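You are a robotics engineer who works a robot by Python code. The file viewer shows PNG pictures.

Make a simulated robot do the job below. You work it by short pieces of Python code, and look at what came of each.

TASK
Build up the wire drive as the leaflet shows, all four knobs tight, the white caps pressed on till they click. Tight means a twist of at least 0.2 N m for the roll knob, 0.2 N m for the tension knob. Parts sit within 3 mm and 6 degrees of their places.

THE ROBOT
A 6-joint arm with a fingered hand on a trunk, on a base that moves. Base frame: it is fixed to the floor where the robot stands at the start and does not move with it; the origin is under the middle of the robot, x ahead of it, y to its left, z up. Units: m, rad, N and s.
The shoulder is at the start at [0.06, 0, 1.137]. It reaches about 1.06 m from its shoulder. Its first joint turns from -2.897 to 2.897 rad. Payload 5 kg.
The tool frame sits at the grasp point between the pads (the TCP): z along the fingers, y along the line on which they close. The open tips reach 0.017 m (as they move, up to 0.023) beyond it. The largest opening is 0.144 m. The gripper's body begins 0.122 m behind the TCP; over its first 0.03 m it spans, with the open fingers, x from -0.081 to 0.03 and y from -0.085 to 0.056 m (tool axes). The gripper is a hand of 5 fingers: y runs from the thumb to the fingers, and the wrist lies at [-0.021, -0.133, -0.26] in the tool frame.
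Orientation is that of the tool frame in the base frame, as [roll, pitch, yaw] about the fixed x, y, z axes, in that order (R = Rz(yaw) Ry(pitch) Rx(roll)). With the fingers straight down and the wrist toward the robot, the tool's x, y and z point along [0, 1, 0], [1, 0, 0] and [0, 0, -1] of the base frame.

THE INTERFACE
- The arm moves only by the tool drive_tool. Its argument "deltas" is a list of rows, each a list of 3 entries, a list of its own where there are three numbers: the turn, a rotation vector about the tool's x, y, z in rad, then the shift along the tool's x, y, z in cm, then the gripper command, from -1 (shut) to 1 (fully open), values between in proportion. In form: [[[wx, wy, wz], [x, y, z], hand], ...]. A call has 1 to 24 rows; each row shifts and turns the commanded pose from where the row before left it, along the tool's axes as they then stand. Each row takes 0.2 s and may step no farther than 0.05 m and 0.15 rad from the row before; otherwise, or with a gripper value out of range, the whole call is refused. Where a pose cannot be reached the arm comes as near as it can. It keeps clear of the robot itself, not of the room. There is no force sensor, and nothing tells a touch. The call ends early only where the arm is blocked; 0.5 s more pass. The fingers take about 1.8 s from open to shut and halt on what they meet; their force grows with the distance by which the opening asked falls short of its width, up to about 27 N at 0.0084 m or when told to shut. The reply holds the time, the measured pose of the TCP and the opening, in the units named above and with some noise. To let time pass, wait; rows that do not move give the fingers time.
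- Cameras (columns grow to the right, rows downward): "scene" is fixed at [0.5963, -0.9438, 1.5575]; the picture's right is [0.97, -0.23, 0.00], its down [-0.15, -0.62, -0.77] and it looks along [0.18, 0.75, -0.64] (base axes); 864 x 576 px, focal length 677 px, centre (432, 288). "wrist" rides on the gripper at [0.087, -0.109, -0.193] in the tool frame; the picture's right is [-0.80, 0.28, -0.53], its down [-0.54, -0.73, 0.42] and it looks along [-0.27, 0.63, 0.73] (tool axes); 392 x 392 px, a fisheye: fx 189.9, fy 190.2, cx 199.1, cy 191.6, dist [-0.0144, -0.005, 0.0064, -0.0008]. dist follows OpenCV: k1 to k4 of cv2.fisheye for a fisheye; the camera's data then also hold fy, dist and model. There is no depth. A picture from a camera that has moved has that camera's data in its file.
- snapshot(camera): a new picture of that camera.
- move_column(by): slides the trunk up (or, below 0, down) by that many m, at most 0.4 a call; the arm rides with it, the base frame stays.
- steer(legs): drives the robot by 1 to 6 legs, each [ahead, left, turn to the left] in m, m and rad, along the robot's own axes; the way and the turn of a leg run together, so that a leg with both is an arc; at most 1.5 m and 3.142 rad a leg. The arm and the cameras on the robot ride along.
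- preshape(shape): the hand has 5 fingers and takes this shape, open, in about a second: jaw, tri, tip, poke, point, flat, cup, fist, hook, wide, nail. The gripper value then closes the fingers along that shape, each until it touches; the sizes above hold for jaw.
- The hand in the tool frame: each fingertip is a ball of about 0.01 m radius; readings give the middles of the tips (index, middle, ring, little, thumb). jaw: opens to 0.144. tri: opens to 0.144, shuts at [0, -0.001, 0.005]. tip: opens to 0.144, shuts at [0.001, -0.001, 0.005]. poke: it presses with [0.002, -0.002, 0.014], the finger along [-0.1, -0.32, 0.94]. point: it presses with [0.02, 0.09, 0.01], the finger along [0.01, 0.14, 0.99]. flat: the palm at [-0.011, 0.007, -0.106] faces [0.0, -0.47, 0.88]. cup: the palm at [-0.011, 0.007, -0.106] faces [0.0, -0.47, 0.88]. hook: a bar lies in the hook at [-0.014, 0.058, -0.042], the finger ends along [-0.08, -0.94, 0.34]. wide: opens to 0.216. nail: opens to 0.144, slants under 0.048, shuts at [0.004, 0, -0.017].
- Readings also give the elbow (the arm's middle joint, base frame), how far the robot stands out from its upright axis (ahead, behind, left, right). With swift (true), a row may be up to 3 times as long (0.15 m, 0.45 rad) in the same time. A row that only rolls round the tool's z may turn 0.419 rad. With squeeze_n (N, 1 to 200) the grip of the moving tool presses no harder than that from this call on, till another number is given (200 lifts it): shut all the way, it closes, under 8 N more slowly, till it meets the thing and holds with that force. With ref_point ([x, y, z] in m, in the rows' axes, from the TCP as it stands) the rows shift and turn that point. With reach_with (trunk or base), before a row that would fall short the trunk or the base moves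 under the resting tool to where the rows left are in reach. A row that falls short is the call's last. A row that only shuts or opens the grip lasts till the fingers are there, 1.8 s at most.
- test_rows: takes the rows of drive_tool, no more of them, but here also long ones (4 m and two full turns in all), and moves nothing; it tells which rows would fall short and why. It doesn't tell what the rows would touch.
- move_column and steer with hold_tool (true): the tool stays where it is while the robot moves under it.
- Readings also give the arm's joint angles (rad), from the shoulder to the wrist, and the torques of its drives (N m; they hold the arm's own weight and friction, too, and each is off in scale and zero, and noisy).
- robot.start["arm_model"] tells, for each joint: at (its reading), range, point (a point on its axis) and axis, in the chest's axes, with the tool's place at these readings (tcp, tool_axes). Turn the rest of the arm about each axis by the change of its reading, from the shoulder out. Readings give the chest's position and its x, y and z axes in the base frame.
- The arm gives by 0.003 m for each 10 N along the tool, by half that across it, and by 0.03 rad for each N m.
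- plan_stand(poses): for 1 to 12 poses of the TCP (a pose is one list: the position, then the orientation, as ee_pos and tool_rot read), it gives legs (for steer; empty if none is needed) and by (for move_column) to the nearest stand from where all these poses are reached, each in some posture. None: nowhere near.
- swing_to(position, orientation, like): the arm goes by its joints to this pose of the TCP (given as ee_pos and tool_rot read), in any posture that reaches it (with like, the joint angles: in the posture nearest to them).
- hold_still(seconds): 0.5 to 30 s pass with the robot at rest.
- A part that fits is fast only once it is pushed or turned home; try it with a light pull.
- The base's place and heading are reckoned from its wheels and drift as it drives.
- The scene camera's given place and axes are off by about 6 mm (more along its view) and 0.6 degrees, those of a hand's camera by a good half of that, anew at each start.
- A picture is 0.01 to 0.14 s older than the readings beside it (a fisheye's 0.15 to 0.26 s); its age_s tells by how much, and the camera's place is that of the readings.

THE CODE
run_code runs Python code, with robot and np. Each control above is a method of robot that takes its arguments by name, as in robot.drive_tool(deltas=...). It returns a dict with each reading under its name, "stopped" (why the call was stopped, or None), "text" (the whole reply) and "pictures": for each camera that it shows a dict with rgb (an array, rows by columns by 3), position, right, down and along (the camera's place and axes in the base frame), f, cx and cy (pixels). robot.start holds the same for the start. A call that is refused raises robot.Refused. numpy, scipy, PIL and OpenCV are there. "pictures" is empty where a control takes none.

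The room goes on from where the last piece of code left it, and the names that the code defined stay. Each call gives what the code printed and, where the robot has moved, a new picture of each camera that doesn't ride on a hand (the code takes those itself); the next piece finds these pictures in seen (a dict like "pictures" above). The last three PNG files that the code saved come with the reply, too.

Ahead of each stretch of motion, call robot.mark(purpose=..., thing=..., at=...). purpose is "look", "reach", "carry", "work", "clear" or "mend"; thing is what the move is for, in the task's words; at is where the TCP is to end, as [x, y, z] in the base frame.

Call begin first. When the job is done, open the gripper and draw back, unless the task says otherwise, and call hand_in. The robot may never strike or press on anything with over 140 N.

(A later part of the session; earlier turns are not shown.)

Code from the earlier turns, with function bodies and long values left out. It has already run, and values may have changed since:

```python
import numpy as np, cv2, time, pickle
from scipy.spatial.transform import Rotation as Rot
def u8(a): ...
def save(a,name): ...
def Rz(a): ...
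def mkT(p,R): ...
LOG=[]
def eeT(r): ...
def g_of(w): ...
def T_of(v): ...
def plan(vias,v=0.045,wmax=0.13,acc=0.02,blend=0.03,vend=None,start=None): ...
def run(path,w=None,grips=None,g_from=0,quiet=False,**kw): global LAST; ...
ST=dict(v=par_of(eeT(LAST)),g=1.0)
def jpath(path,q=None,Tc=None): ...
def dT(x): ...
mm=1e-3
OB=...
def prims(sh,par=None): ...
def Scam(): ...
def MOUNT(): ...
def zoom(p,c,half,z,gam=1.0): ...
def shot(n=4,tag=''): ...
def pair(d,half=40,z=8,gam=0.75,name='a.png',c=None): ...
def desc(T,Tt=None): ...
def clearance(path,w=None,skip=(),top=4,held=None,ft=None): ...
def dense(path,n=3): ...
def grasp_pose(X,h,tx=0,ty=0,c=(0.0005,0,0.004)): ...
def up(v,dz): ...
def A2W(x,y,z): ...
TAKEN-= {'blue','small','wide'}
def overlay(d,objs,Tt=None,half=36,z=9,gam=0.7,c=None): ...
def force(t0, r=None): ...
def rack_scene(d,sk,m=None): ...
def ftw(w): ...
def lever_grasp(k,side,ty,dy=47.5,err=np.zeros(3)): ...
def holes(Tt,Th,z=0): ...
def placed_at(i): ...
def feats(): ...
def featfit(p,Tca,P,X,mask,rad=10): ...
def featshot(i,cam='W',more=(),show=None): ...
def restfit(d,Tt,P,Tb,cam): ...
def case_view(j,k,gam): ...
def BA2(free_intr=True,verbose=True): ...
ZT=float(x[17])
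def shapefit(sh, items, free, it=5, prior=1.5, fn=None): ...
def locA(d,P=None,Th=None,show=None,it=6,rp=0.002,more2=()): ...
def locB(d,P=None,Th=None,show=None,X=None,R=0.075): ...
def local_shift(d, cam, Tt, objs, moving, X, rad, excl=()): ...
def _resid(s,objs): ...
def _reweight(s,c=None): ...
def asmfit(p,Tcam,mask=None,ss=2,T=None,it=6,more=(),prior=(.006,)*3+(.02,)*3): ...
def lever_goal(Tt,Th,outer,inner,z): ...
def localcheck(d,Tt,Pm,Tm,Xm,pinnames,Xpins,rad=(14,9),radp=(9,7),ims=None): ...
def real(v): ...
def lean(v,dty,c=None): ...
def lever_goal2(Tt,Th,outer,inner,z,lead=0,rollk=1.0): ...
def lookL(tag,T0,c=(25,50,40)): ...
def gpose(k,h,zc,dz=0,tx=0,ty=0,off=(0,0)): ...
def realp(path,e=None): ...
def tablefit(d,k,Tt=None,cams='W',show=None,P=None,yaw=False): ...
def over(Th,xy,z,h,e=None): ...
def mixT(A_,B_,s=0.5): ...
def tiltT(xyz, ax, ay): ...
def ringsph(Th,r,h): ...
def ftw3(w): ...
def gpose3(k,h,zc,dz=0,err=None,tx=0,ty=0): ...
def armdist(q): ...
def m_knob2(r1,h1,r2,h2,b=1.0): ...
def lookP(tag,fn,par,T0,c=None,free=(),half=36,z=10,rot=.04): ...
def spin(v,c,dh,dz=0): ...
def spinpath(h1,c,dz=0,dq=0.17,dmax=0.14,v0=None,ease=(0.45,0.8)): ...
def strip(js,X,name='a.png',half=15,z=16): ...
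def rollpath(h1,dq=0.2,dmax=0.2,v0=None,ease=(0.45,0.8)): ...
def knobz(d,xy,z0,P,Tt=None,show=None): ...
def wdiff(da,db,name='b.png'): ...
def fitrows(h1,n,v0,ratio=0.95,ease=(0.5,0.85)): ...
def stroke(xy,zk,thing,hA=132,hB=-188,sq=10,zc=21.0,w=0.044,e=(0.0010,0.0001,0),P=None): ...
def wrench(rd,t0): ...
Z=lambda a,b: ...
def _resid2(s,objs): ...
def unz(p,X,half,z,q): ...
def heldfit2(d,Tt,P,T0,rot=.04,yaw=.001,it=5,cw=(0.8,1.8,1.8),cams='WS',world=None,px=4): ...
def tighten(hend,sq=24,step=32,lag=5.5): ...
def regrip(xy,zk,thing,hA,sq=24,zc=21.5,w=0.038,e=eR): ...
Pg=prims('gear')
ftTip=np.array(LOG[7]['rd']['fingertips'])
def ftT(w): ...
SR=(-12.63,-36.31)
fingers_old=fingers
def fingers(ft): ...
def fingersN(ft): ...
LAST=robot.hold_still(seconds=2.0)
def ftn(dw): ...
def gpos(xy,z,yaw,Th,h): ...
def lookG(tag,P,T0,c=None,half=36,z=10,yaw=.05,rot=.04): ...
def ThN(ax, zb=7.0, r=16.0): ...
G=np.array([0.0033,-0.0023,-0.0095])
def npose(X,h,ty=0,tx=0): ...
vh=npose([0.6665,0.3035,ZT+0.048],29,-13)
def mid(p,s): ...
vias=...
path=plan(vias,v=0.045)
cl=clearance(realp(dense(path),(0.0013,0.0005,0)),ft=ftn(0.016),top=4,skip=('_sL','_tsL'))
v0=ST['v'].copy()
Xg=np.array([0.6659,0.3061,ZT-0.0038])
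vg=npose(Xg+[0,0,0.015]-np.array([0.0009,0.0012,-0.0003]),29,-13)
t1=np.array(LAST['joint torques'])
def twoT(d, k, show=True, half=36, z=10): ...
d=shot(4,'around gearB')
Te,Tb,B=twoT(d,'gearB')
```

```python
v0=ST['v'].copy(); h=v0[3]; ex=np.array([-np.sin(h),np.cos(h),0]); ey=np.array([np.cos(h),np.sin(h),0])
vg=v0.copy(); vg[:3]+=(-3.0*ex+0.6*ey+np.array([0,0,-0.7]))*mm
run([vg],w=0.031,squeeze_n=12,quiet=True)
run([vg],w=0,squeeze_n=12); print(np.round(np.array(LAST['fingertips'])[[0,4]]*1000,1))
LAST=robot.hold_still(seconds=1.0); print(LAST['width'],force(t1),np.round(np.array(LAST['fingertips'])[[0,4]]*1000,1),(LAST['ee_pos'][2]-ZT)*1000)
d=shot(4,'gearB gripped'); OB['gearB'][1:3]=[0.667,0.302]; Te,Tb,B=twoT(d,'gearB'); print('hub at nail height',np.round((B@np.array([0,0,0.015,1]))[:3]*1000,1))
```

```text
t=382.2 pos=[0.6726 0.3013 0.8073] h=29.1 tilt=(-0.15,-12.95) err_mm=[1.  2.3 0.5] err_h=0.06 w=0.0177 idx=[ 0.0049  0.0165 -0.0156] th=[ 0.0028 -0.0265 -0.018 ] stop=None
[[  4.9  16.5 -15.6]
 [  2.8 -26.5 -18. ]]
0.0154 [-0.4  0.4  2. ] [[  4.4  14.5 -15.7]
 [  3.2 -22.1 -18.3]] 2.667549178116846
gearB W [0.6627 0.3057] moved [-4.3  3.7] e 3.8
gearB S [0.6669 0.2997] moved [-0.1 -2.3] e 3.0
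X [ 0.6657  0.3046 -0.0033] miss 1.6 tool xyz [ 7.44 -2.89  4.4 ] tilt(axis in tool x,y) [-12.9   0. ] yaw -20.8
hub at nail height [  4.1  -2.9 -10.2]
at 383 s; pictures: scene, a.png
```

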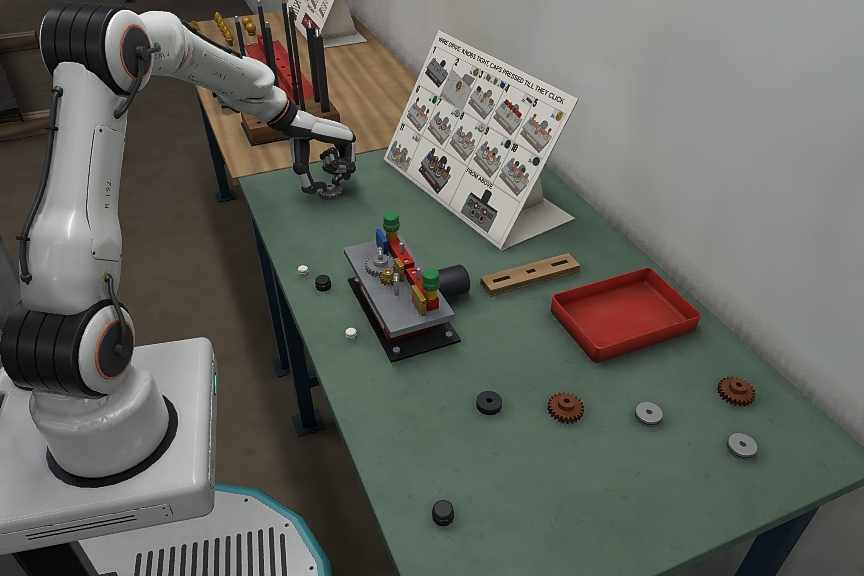

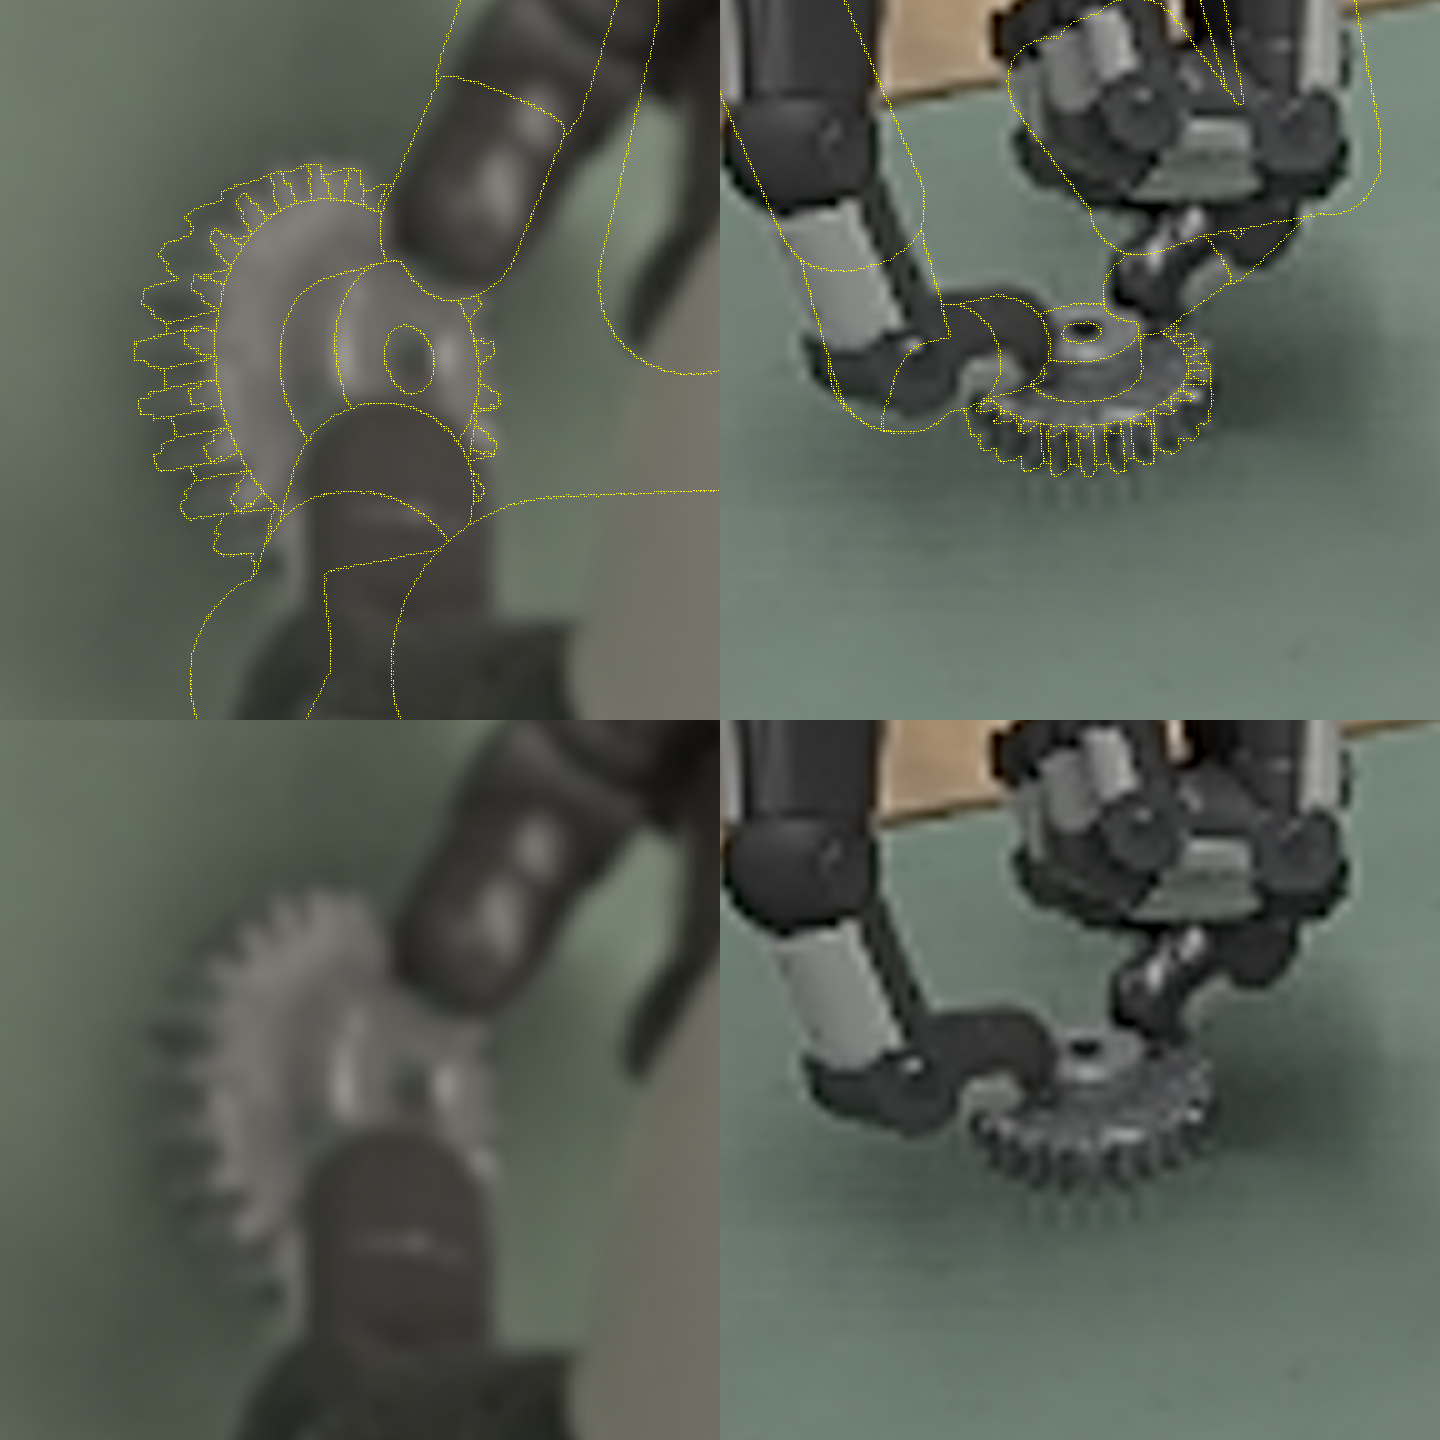

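```python
Th=B.copy(); TAKEN.add('gearB')
robot.mark(purpose='carry',thing='second grey gear',at=A2W(SR[0],SR[1],52).tolist())
run([up(ST['v'],0.002),up(ST['v'],0.007),up(ST['v'],0.014)],w=0,squeeze_n=12); print(np.round(np.array(LAST['fingertips'])[[0,4]]*1000,1))
d=shot(4,'gearB lifted'); Te=mkT(eeT(d['rd'])[:3,3],T_of(d['cmd'])[:3,:3]); best=[]
for ax in (0,10):
    T0=Th@mkT([0,0,0.015],np.eye(3))@mkT([0,0,0],Rot.from_rotvec(Th[:3,:3].T@np.array([0,-np.radians(ax),0])).as_matrix())@mkT([0,0,-0.015],np.eye(3))
    T1,dz_,e,vs=heldfit2(d,Te,Pg,T0,rot=.12,yaw=.1,world=[],px=6); print(desc(T0),'->',desc(T1),round(dz_,2),round(e,2)); best.append((e,T1))
Th1=min(best,key=lambda a:a[0])[1]; c=(Te@Th1)[:3,3]+[0,0,0.01]
ov=overlay(d,[(Pg,Te@Th1),(fingers(d['rd']['fingertips']),Te)],Te,half=30,z=12,c=c); a,b,_,_=pair(d,half=30,z=12,c=c,name=None); save(np.vstack([np.hstack(ov),np.hstack([a,b])]),'a.png')
```

```text
t=384.3 pos=[0.674  0.2987 0.8196] h=29.1 tilt=(-0.03,-12.95) err_mm=[ 2.4 -0.3 -1.2] err_h=0.12 w=0.0143 idx=[ 0.0055  0.015  -0.0164] th=[ 0.0032 -0.0221 -0.0183] stop=None
[[  5.5  15.  -16.4]
 [  3.2 -22.1 -18.3]]
tool xyz [ 7.44 -2.89  4.4 ] tilt(axis in tool x,y) [-12.9   0. ] yaw -20.8 -> tool xyz [ 8.06 -4.79  3.81] tilt(axis in tool x,y) [-6.5  2.3] yaw -20.2 3.16 3.56
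tool xyz [ 4.85 -2.89  4.76] tilt(axis in tool x,y) [-3. -0.] yaw -21.3 -> tool xyz [ 5.64 -2.76  4.04] tilt(axis in tool x,y) [-3.4 -1.3] yaw -17.4 2.69 3.6
at 384 s; pictures: scene, a.png
```

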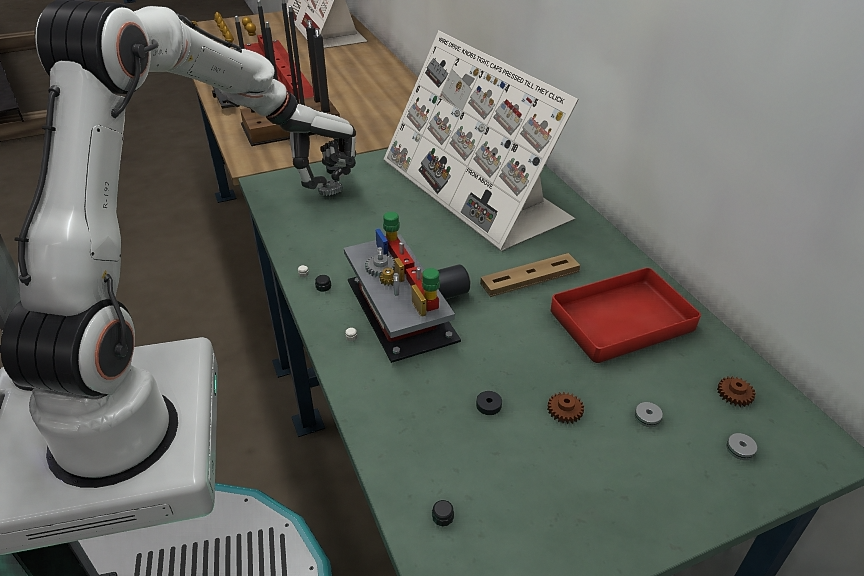

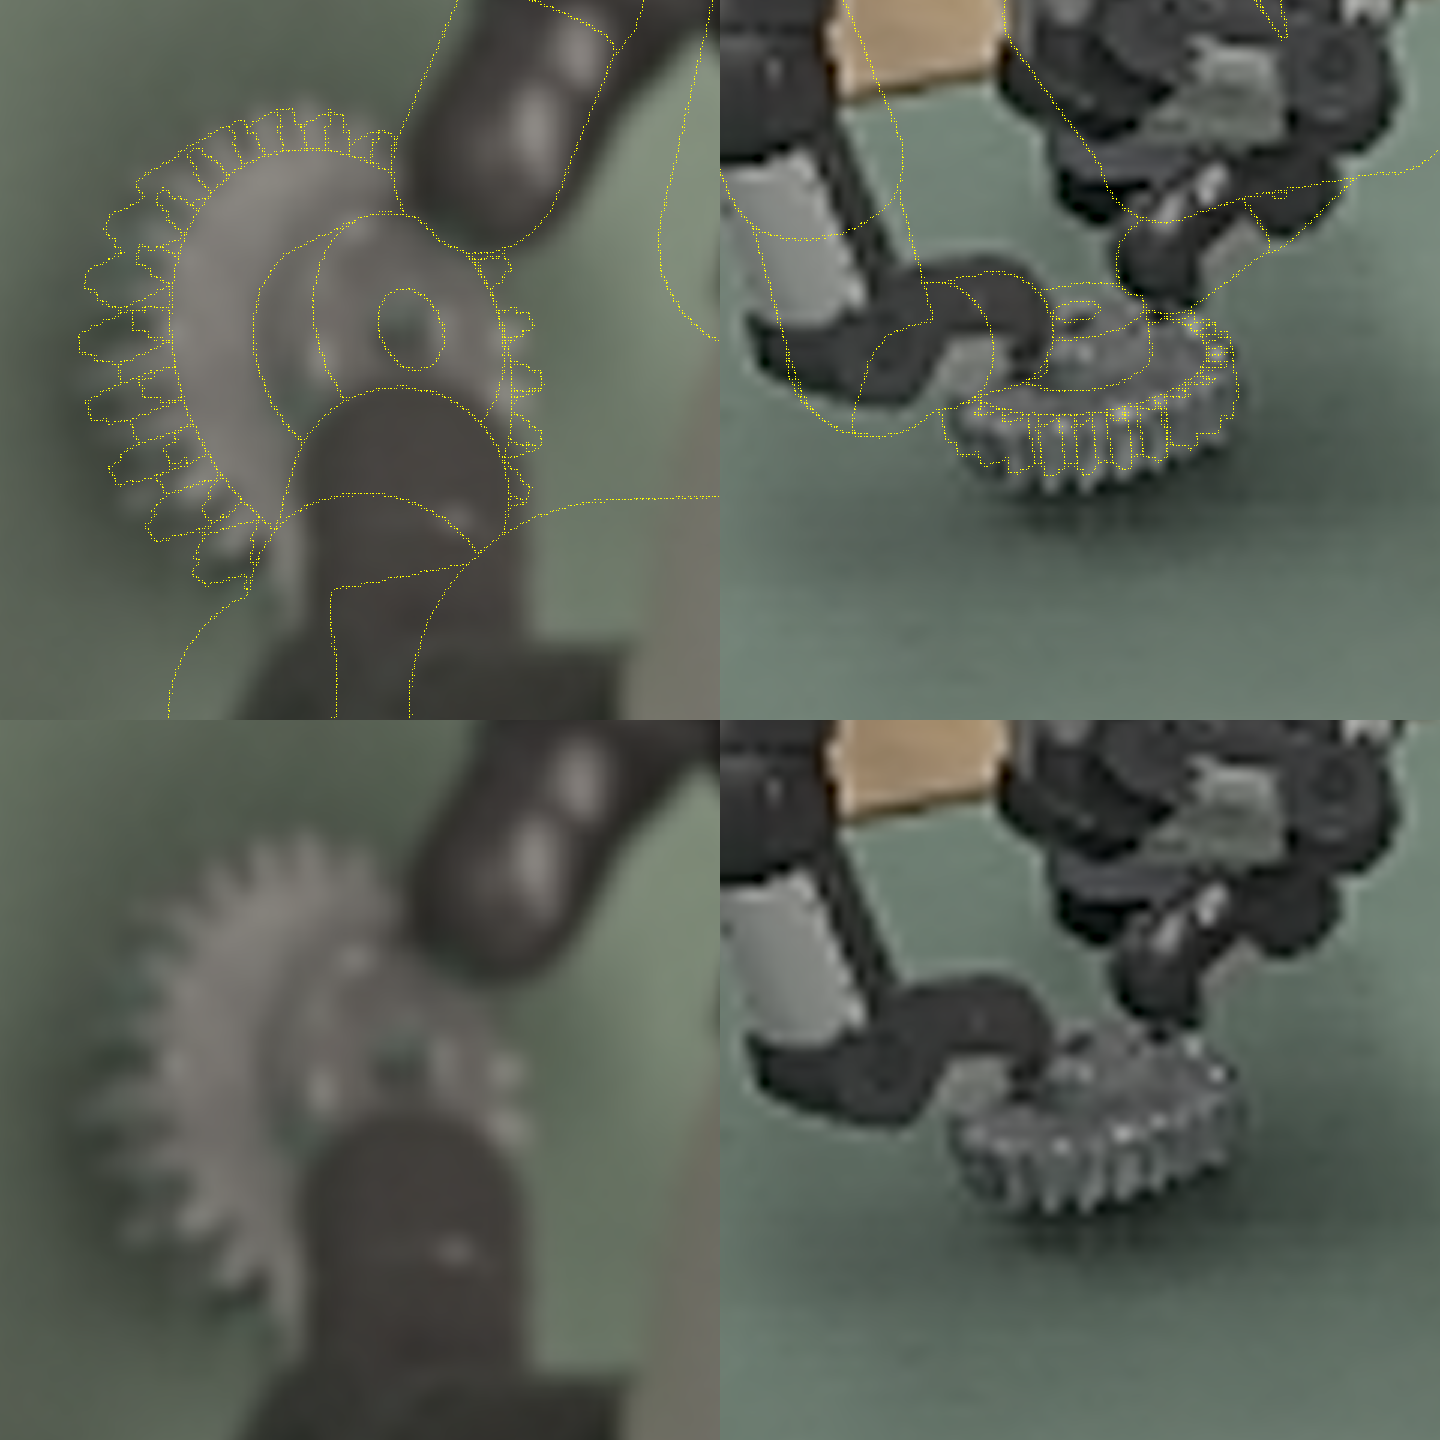

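```python
print(np.round(np.array(LAST['fingertips'])*1000,1)); print(np.round(ftTip*1000,1))
for j in range(len(LOG)-14,len(LOG)): print(j,LOG[j]['tag'],LOG[j]['rd']['width'],np.round(np.array(LOG[j]['rd']['fingertips'])[1:4,2]*1000))
Tq=T_of(d['cmd']); Tq[:3,3]+=[0.0012,0.0008,-0.0005]; best=[]
for ax in (-6,0,5):
  for yw in (-22,-17):
    T0=ThN(ax,6.5)@mkT([0,0,0],Rz(np.radians(yw)))
    T1,dz_,e,vs=heldfit2(d,Tq,Pg,T0,rot=.12,yaw=.1,world=[],px=6); print(desc(T1),round(dz_,2),round(e,2)); best.append((e,T1))
Th1=min(best,key=lambda a:a[0])[1]; c=(Tq@Th1)[:3,3]+[0,0,0.01]
ov=overlay(d,[(Pg,Tq@Th1)],Tq,half=30,z=12,c=c); save(np.hstack(ov),'a.png')
```

```text
[[   5.5   15.   -16.4]
 [ -11.7   -2.9  -82.7]
 [ -36.6   -5.8  -92.6]
 [ -54.    -7.1 -100.7]
 [   3.2  -22.1  -18.3]]
[[  1.   14.8   5. ]
 [-12.1  -3.9 -83.6]
 [-35.6  -6.2 -92.6]
 [-53.8  -7.8 -99.7]
 [  0.9 -18.5   2.8]]
120 gearA nail lifted 2 0.0143 [ -82.  -92. -100.]
121 gearA nail held 0.0136 [ -83.  -92. -100.]
122 gearA over shaft 2 0.0136 [ -83.  -92. -100.]
123 gearA over shaft 2b 0.0136 [ -83.  -92. -100.]
124 gearA at shaft 0.0136 [ -83.  -92. -100.]
125 gearA on thread 0.0136 [ -83.  -92. -100.]
126 gearA past shoulder 0.0136 [ -83.  -92. -100.]
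127 gearA over pinion 0.0136 [ -83.  -92. -100.]
128 gearA meshed 0.0141 [ -83.  -92. -100.]
129 gearA released 0.0274 [-66. -79. -88.]
130 over gearB 0.0315 [-66. -79. -88.]
131 around gearB 0.0326 [-66. -79. -88.]
132 gearB gripped 0.0154 [-81. -92. -98.]
133 gearB lifted 0.0143 [ -83.  -93. -101.]
tool xyz [ 7.35 -4.35  4.47] tilt(axis in tool x,y) [-7.9  1.6] yaw -19.1 2.94 3.62
tool xyz [ 5.42 -1.86  4.91] tilt(axis in tool x,y) [-6.4 -5.8] yaw -15.4 1.92 3.69
tool xyz [ 4.85 -1.44  6.72] tilt(axis in tool x,y) [-3.9 -5. ] yaw -18.5 0.65 3.63
tool xyz [ 5.55 -2.68  7.93] tilt(axis in tool x,y) [-2.6 -1.4] yaw -14.3 0.22 3.32
tool xyz [ 5.22 -1.91  8.46] tilt(axis in tool x,y) [-0.9 -2.6] yaw -15.6 0.1 3.38
tool xyz [ 6.04 -2.33  7.72] tilt(axis in tool x,y) [-3.5 -2.2] yaw -13.2 0.16 3.34
at 384 s; pictures: a.png
```

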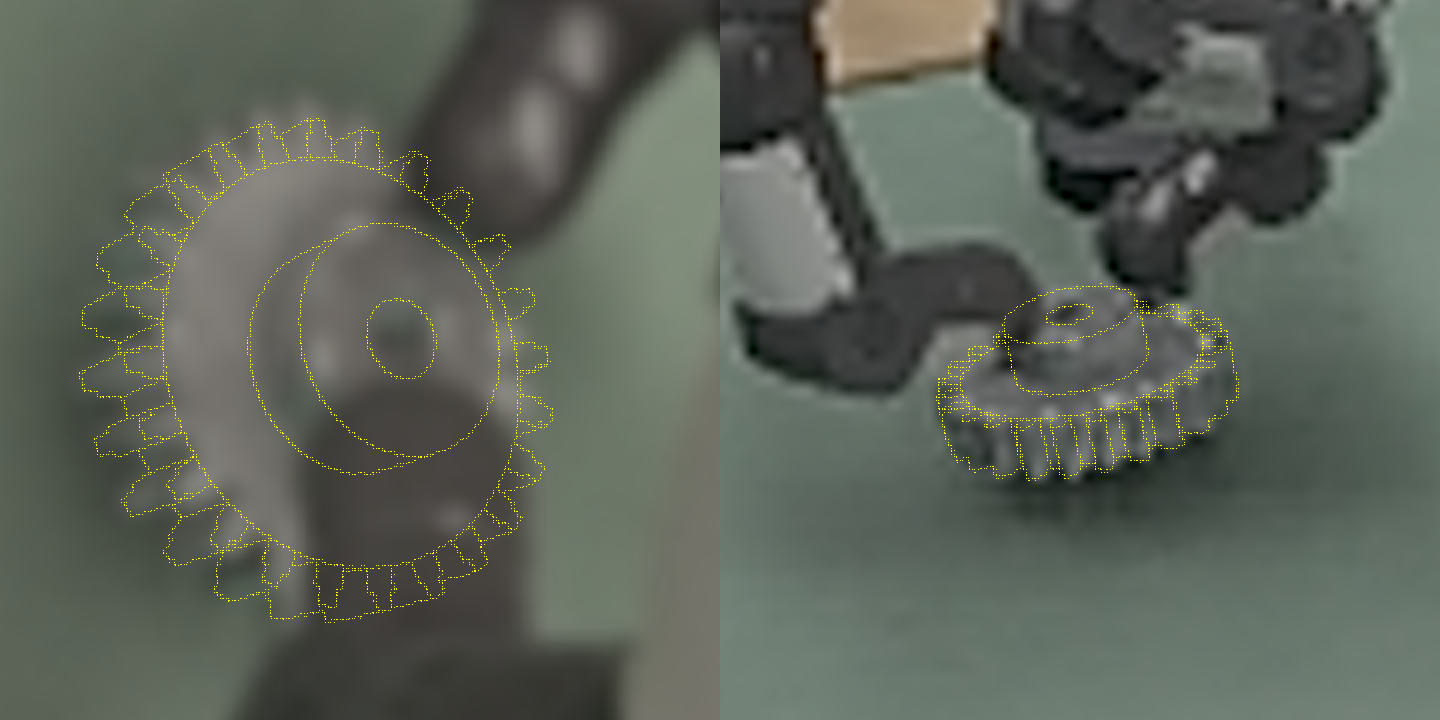

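```python
CURL=[q for q in fingers_old(ftTip) if q[1]=='F_c']
def fingersN(ft):
    ft=np.array(ft)*1000; i=ft[0].copy(); t=ft[4].copy(); K=lambda n,a,b,r:('k',n,np.array(a,float)*mm,np.array(b,float)*mm,r*mm)
    F=[K('F_t0',t+[0,0,-0.5],t+[0,-11,-2.5],10.2),K('F_t1',t+[0,-12,-2.5],t+[0,-25,-5],10.6),K('F_t1',t+[-3,-25,-5],t+[3,-25,-5],11.5),K('F_t2',t+[0,-25,-5],[1,t[1]-27,-58],12.5),K('F_t3',[1,t[1]-27,-60],[-2,-58,-105],15),
       K('F_tn',t+[0,6,8],t+[0,-10,6],2.5),K('F_in',i+[0,-4.5,6.5],i+[0,9,4],2.0),
       K('F_i0',i+[0,0,-0.3],i+[0.5,21,-5],8.5),K('F_i1',i+[0.5,21,-5],i+[4,47,-13],9.5),K('F_i2',i+[4,47,-13],[12,58,-100],10.5)]
    s=np.clip((ft[1][2]+83)/17,0,1)
    return F+[(q[0],q[1],np.array(q[2])+[0,0,s*0.003*(q[2][2]>-0.1)],np.array(q[3])+[0,0,s*(0.012 if q[3][1]<0 else 0.004)*(q[3][2]>-0.105)],q[4]) for q in CURL]
ftN=np.array(LAST['fingertips'])
def ftn(dw,opn=None):
    f=ftN.copy(); f[0,1]+=dw/2; f[4,1]-=dw/2
    if (dw>0 if opn is None else opn): f[1,2]=-0.066
    return f
Th=tiltT((5.5,-2.9,6.8),-2.6,-1.2)@mkT([0,0,0],Rz(np.radians(-14.3)))
for h in (27.2,35,42.2):
    for z in (16,12,9,7):
        v=gpos(SR,z,h-14.3,Th,h); print(h,z,[(a,b,c) for a,b,c,_ in clearance([v],ft=ftn(0),top=2,skip=('_sR','_tsR'))],[(a,b,c) for a,b,c,_ in clearance([v],ft=ftn(0.010),top=2,skip=('_sR','_tsR'))])
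```

```text
27.2 16 [('_levRlpin', 0.9, 'F_i1'), ('gknobRk3', 1.0, 'F_c')] [('gknobRk3', -1.9, 'F_c'), ('gknobRk2', -1.4, 'F_c')]
27.2 12 [('gknobRk3', -2.3, 'F_c'), ('gknobRk2', -1.8, 'F_c')] [('gknobRk3', -4.8, 'F_c'), ('gknobRk2', -4.7, 'F_c')]
27.2 9 [('gknobRk3', -4.4, 'F_c'), ('gknobRk2', -4.2, 'F_c')] [('gknobRk2', -6.2, 'F_c'), ('gknobRk3', -5.9, 'F_c')]
27.2 7 [('gknobRk2', -5.5, 'F_c'), ('gknobRk3', -5.3, 'F_c')] [('gknobRk2', -6.8, 'F_c'), ('gknobRk3', -6.1, 'F_c')]
35 16 [('gknobRk3', 3.9, 'F_c'), ('gknobRk2', 4.3, 'F_c')] [('gknobRk3', 1.1, 'F_c'), ('gknobRk2', 1.3, 'F_c')]
35 12 [('gknobRk3', 0.9, 'F_c'), ('gknobRk2', 1.1, 'F_c')] [('gknobRk3', -1.7, 'F_c'), ('gknobRk2', -1.6, 'F_c')]
35 9 [('gknobRk3', -1.2, 'F_c'), ('gknobRk2', -1.0, 'F_c')] [('gknobRk2', -3.4, 'F_c'), ('gknobRk3', -3.1, 'F_c')]
35 7 [('gknobRk2', -2.3, 'F_c'), ('gknobRk3', -2.3, 'F_c')] [('gknobRk2', -4.0, 'F_c'), ('gknobRk3', -3.4, 'F_c')]
42.2 16 [('smallg', 4.1, 'F_i0'), ('gknobRk3', 6.2, 'F_c')] [('gknobRk3', 3.1, 'F_c'), ('gknobRk2', 3.4, 'F_c')]
42.2 12 [('smallg', 1.3, 'F_i0'), ('gknobRk3', 3.1, 'F_c')] [('gknobRk3', 0.4, 'F_c'), ('gknobRk2', 0.5, 'F_c')]
42.2 9 [('smallg', -0.3, 'F_i0'), ('gknobRk3', 1.1, 'F_c')] [('gknobRk2', -1.3, 'F_c'), ('gknobRk3', -1.2, 'F_c')]
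42.2 7 [('smallg', -0.9, 'F_i0'), ('gknobRk2', -0.1, 'F_c')] [('gknobRk2', -2.2, 'F_c'), ('gknobRk3', -1.8, 'F_c')]
at 384 s; pictures: none, as the robot has not moved
```

```python
v0=ST['v'].copy()
ve=gpos(SR,44,42.2-14.3,Th,42); ve[:3]-=np.array([0.0012,0.0,-0.0003])
def mid(p,s): 
    o=v0+(ve-v0)*s; o[:3]=p; return o
vias=[mid(v0[:3]+[-0.003,-0.02,0.04],0.3),mid([0.65,0.13,0.92],0.7),mid(A2W(-62,10,60),0.95),mid(A2W(-30,-33,58),1),ve]
path=plan(vias,v=0.036,acc=0.012)
print(len(path),jpath(path)[:,7].min()); cl=clearance(realp(dense(path))[3:],ft=ftN,held=ringsph(Th,25.7,9.5),top=5); print(cl)
if min(c[1] for c in cl)>3:
    robot.mark(purpose='carry',thing='second grey gear',at=ve[:3].tolist())
    run(path,w=0,squeeze_n=12); print(np.round(np.array(LAST['fingertips'])[[0,4]]*1000,1))
    d,Tt,Th1=lookG('gearB over shaft',Pg,Th,rot=.06,yaw=.08)
```

```text
17 1.0
[('_tsR', 9.5, 'held', 43), ('_levRlpin', 11.4, 'held', 48), ('table', 12.1, 'held', 0), ('wideg', 13.7, 'held', 48), ('smallg', 13.8, 'held', 48)]
t=388.2 pos=[ 0.7308 -0.1387  0.9241] h=42.1 tilt=(1.18,-2.41) err_mm=[ 0.1 -2.   0.2] err_h=-0.16 w=0.0000 idx=[ 0.0061  0.006  -0.0159] th=[ 0.0031 -0.0101 -0.0186] stop=None
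[[  6.1   6.  -15.9]
 [  3.1 -10.1 -18.6]]
vs cmd (mm,mrad): vis [-0.2 -0.5 -0.8 -0.1  4.5  3.8] ee [ 0.1 -2.   0.2 -2.8 -0.4  3.4] cam [-0.1  0.7 -0.1 -0.8 -0.6  3. ]
inner shift [0.18 0.04] tool moves by [-0.12  0.1  -0.08] n 1575
tool xyz [ 2.89 -5.55  6.44] tilt(axis in tool x,y) [10.1 10.9] yaw -13.6 dz 0.43 e 5.63
asm xyz [-15.11 -40.02  43.95] tilt [ 3.78 17.05] yaw 18.08
at 388 s; pictures: scene, b.png
```

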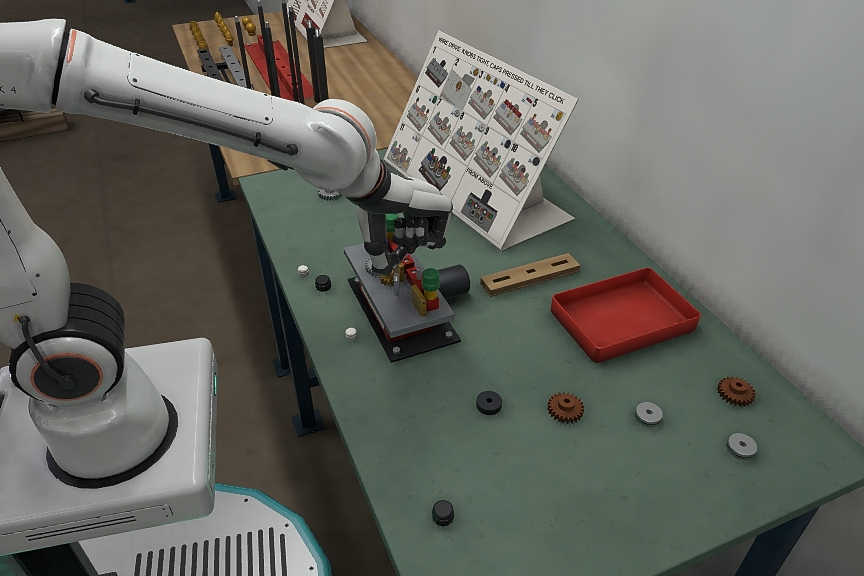

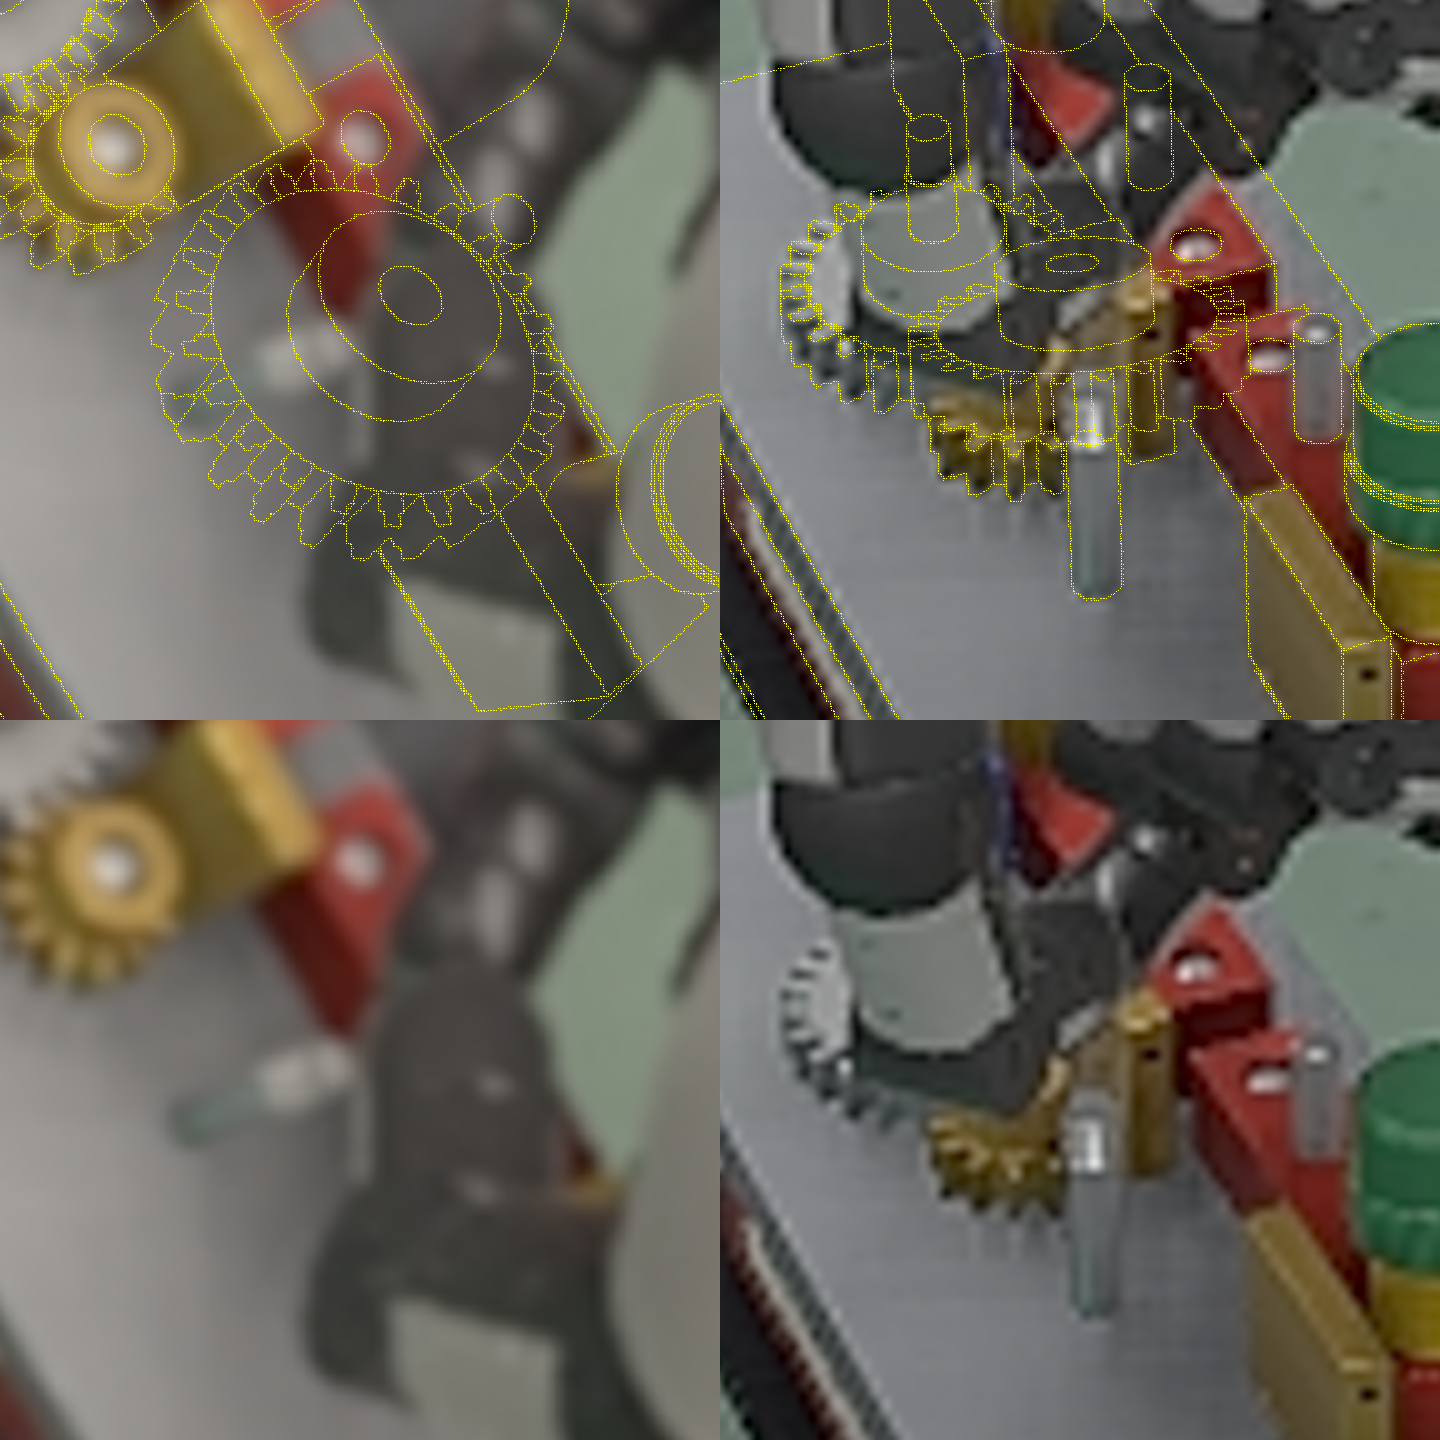

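```python
TAKEN.discard('gearB')
a,_=zoom(d['S'],(330,195),30,12,0.7); b,_=zoom(LOG[130]['S'],(330,195),30,12,0.7); save(np.hstack([a,b]),'a.png')
save(cv2.resize(u8(d['W']['rgb']),None,fx=2.5,fy=2.5),'b.png')
for j in (7,15,22,28,34,68,73,80,100): print(LOG[j]['tag'],LOG[j]['rd']['width'])
```

```text
pinion over pin 0.0169
blue lifted 0.0346
small lifted 0.0178
wide lifted 0.0362
leverR over stud 0.0116
yelL over stud 0.0111
yelR over stud 0.0149
gknobL over stud 0.0155
gknobR over stud 0.0142
at 388 s; pictures: a.png, b.png
```

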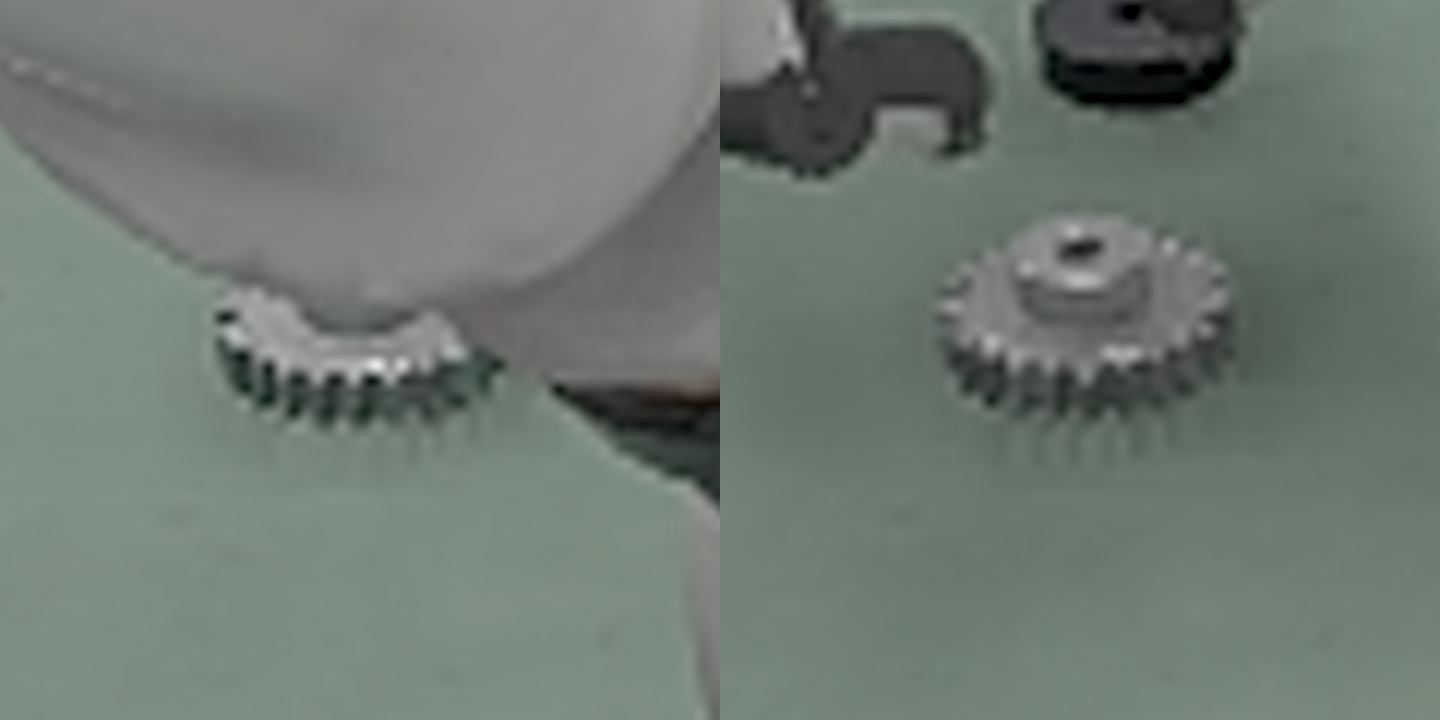

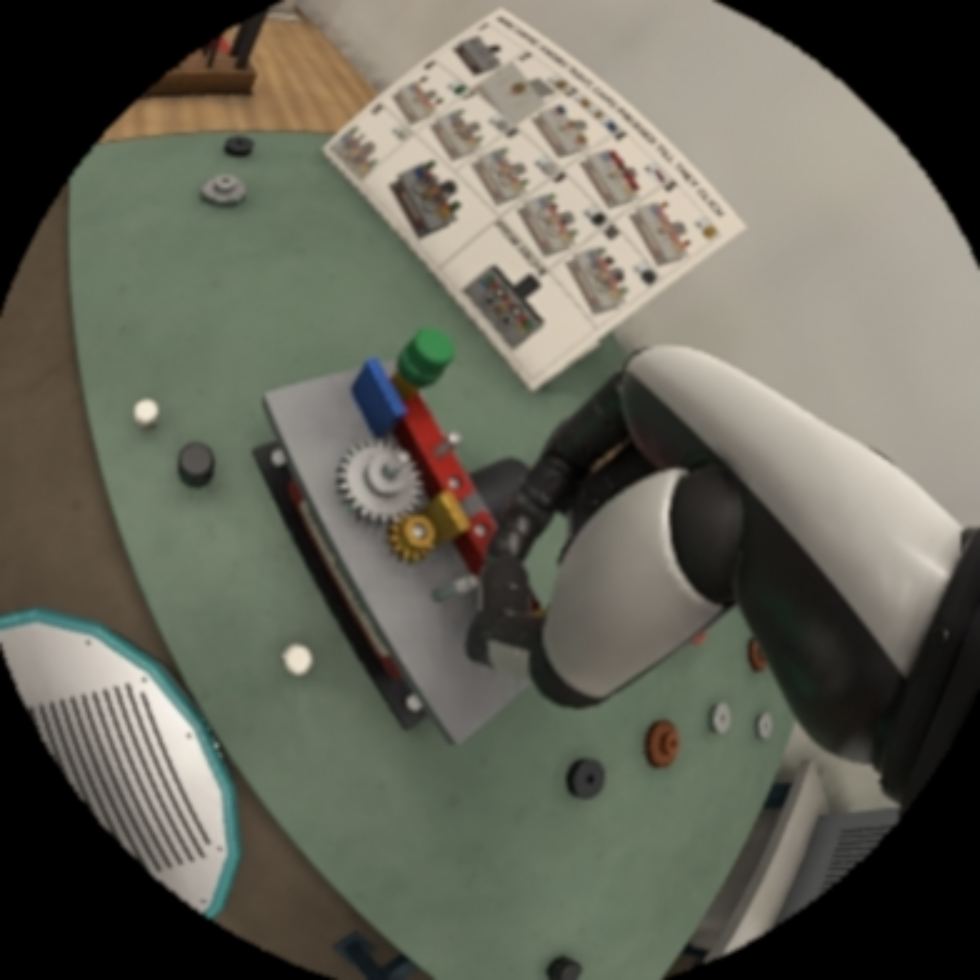

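```python
v0=ST['v'].copy(); Xg=np.array([0.6645,0.302,ZT-0.003]); OB['gearB'][1:3]=[0.665,0.299]
vh=npose(Xg+[0,0,0.042]-np.array([0.0008,0.001,0]),38,0)
def mid(p,s): 
    o=v0+(vh-v0)*s; o[:3]=p; return o
vias=[mid(A2W(-40,-25,62),0.1),mid(A2W(-64,30,62),0.3),mid([0.652,0.16,0.915],0.7),mid([0.665,0.27,0.865],1),vh]
path=plan(vias,v=0.047)
cl=clearance(realp(dense(path)),ft=ftn(0.016),top=3); print(len(path),cl)
robot.mark(purpose='mend',thing='second grey gear',at=vh[:3].tolist())
run(path,w=0.034,squeeze_n=25)
d=shot(4,'over gearB 2')
Te=mkT(eeT(d['rd'])[:3,3],T_of(d['cmd'])[:3,:3])
for y0 in (0,5,10):
    OB['gearB'][3]=np.radians(y0); o=tablefit(d,'gearB',Tt=Te,cams='W',yaw=True); print(np.degrees(np.arctan2(o['W'][1,0],o['W'][0,0])))
```

```text
13 [('gknobLk3', 19.3, 'F_i2', 10), ('gknobLk2', 19.7, 'F_i2', 10), ('gearB', 20.4, 'F_in', 39)]
t=391.3 pos=[0.6666 0.2993 0.8357] h=38.2 tilt=(0.15,-0.34) err_mm=[-0.9 -0.5  1.7] err_h=0.23 w=0.0346 idx=[ 0.0032  0.0279 -0.0159] th=[ 0.0029 -0.029  -0.0179] stop=None
gearB W [0.6661 0.3011] moved [1.1 2.1] e 3.4
4.133161275617624
gearB W [0.6661 0.3011] moved [1.1 2.1] e 3.4
4.113204272962819
gearB W [0.6662 0.3014] moved [1.2 2.4] e 4.3
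11.69772994198417
at 391 s; pictures: scene
```

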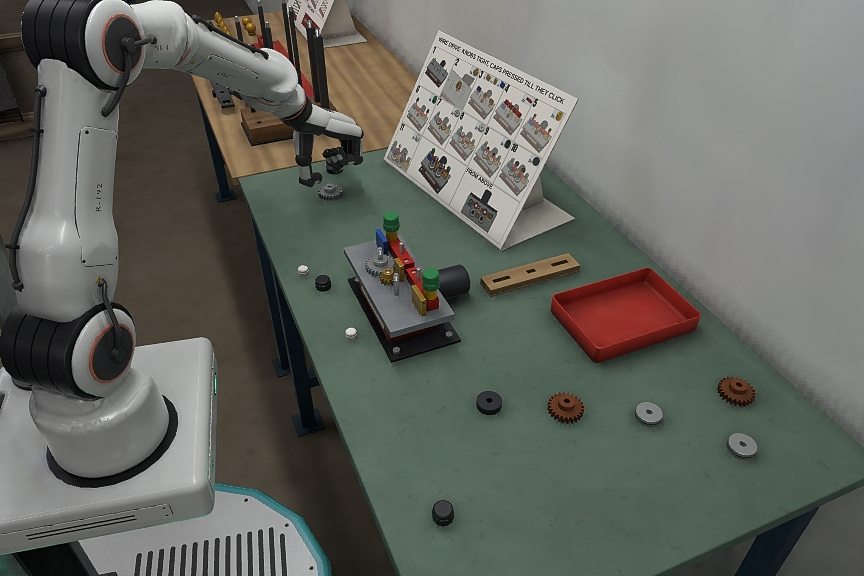

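```python
OB['gearB'][3]=np.radians(4.1); Te,Tb,B=twoT(d,'gearB',show=False)
Xg=Tb[:3,3].copy(); Xg[2]=ZT-0.0028
v0=ST['v'].copy(); vg=npose(Xg+[0,0,0.0122]-np.array([0.0003,0.0,0.0005]),32.2,0); vg[:3]+=T_of(vg)[:3,:3]@np.array([0,-0.8,0])*mm
robot.mark(purpose='reach',thing='second grey gear',at=vg[:3].tolist())
run([v0+(vg-v0)*s for s in (0.4,0.8,0.96,1)],w=0.032,squeeze_n=25); t1=np.array(LAST['joint torques'])
d=shot(4,'around gearB 2'); OB['gearB'][1:3]=Xg[:2]-[0,0.002]; Te,Tb,B=twoT(d,'gearB'); print(np.round(np.array(LAST['fingertips'])[[0,4]]*1000,1))
```

```text
gearB W [0.6661 0.3011] moved [1.1 2.1] e 3.4
gearB S [0.6664 0.2975] moved [ 1.4 -1.5] e 3.4
X [ 0.6674  0.3011 -0.002 ] miss 0.8 tool xyz [ 0.91  1.75 33.17] tilt(axis in tool x,y) [0. 0.] yaw -33.9
t=392.4 pos=[0.6712 0.3002 0.8035] h=32.4 tilt=(-0.21,-0.17) err_mm=[ 1.   1.1 -0.4] err_h=0.24 w=0.0320 idx=[ 0.0034  0.0267 -0.0161] th=[ 0.0024 -0.0271 -0.0186] stop=None
gearB W [0.6632 0.3022] moved [-4.2  3.1] e 3.6
gearB S [0.6669 0.2971] moved [-0.6 -2. ] e 3.3
X [ 0.6655  0.3019 -0.0032] miss 1.8 tool xyz [ 4.5  -3.91  2.21] tilt(axis in tool x,y) [0. 0.] yaw -28.2
[[  3.4  26.7 -16.1]
 [  2.4 -27.1 -18.6]]
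at 392 s; pictures: scene, a.png
```

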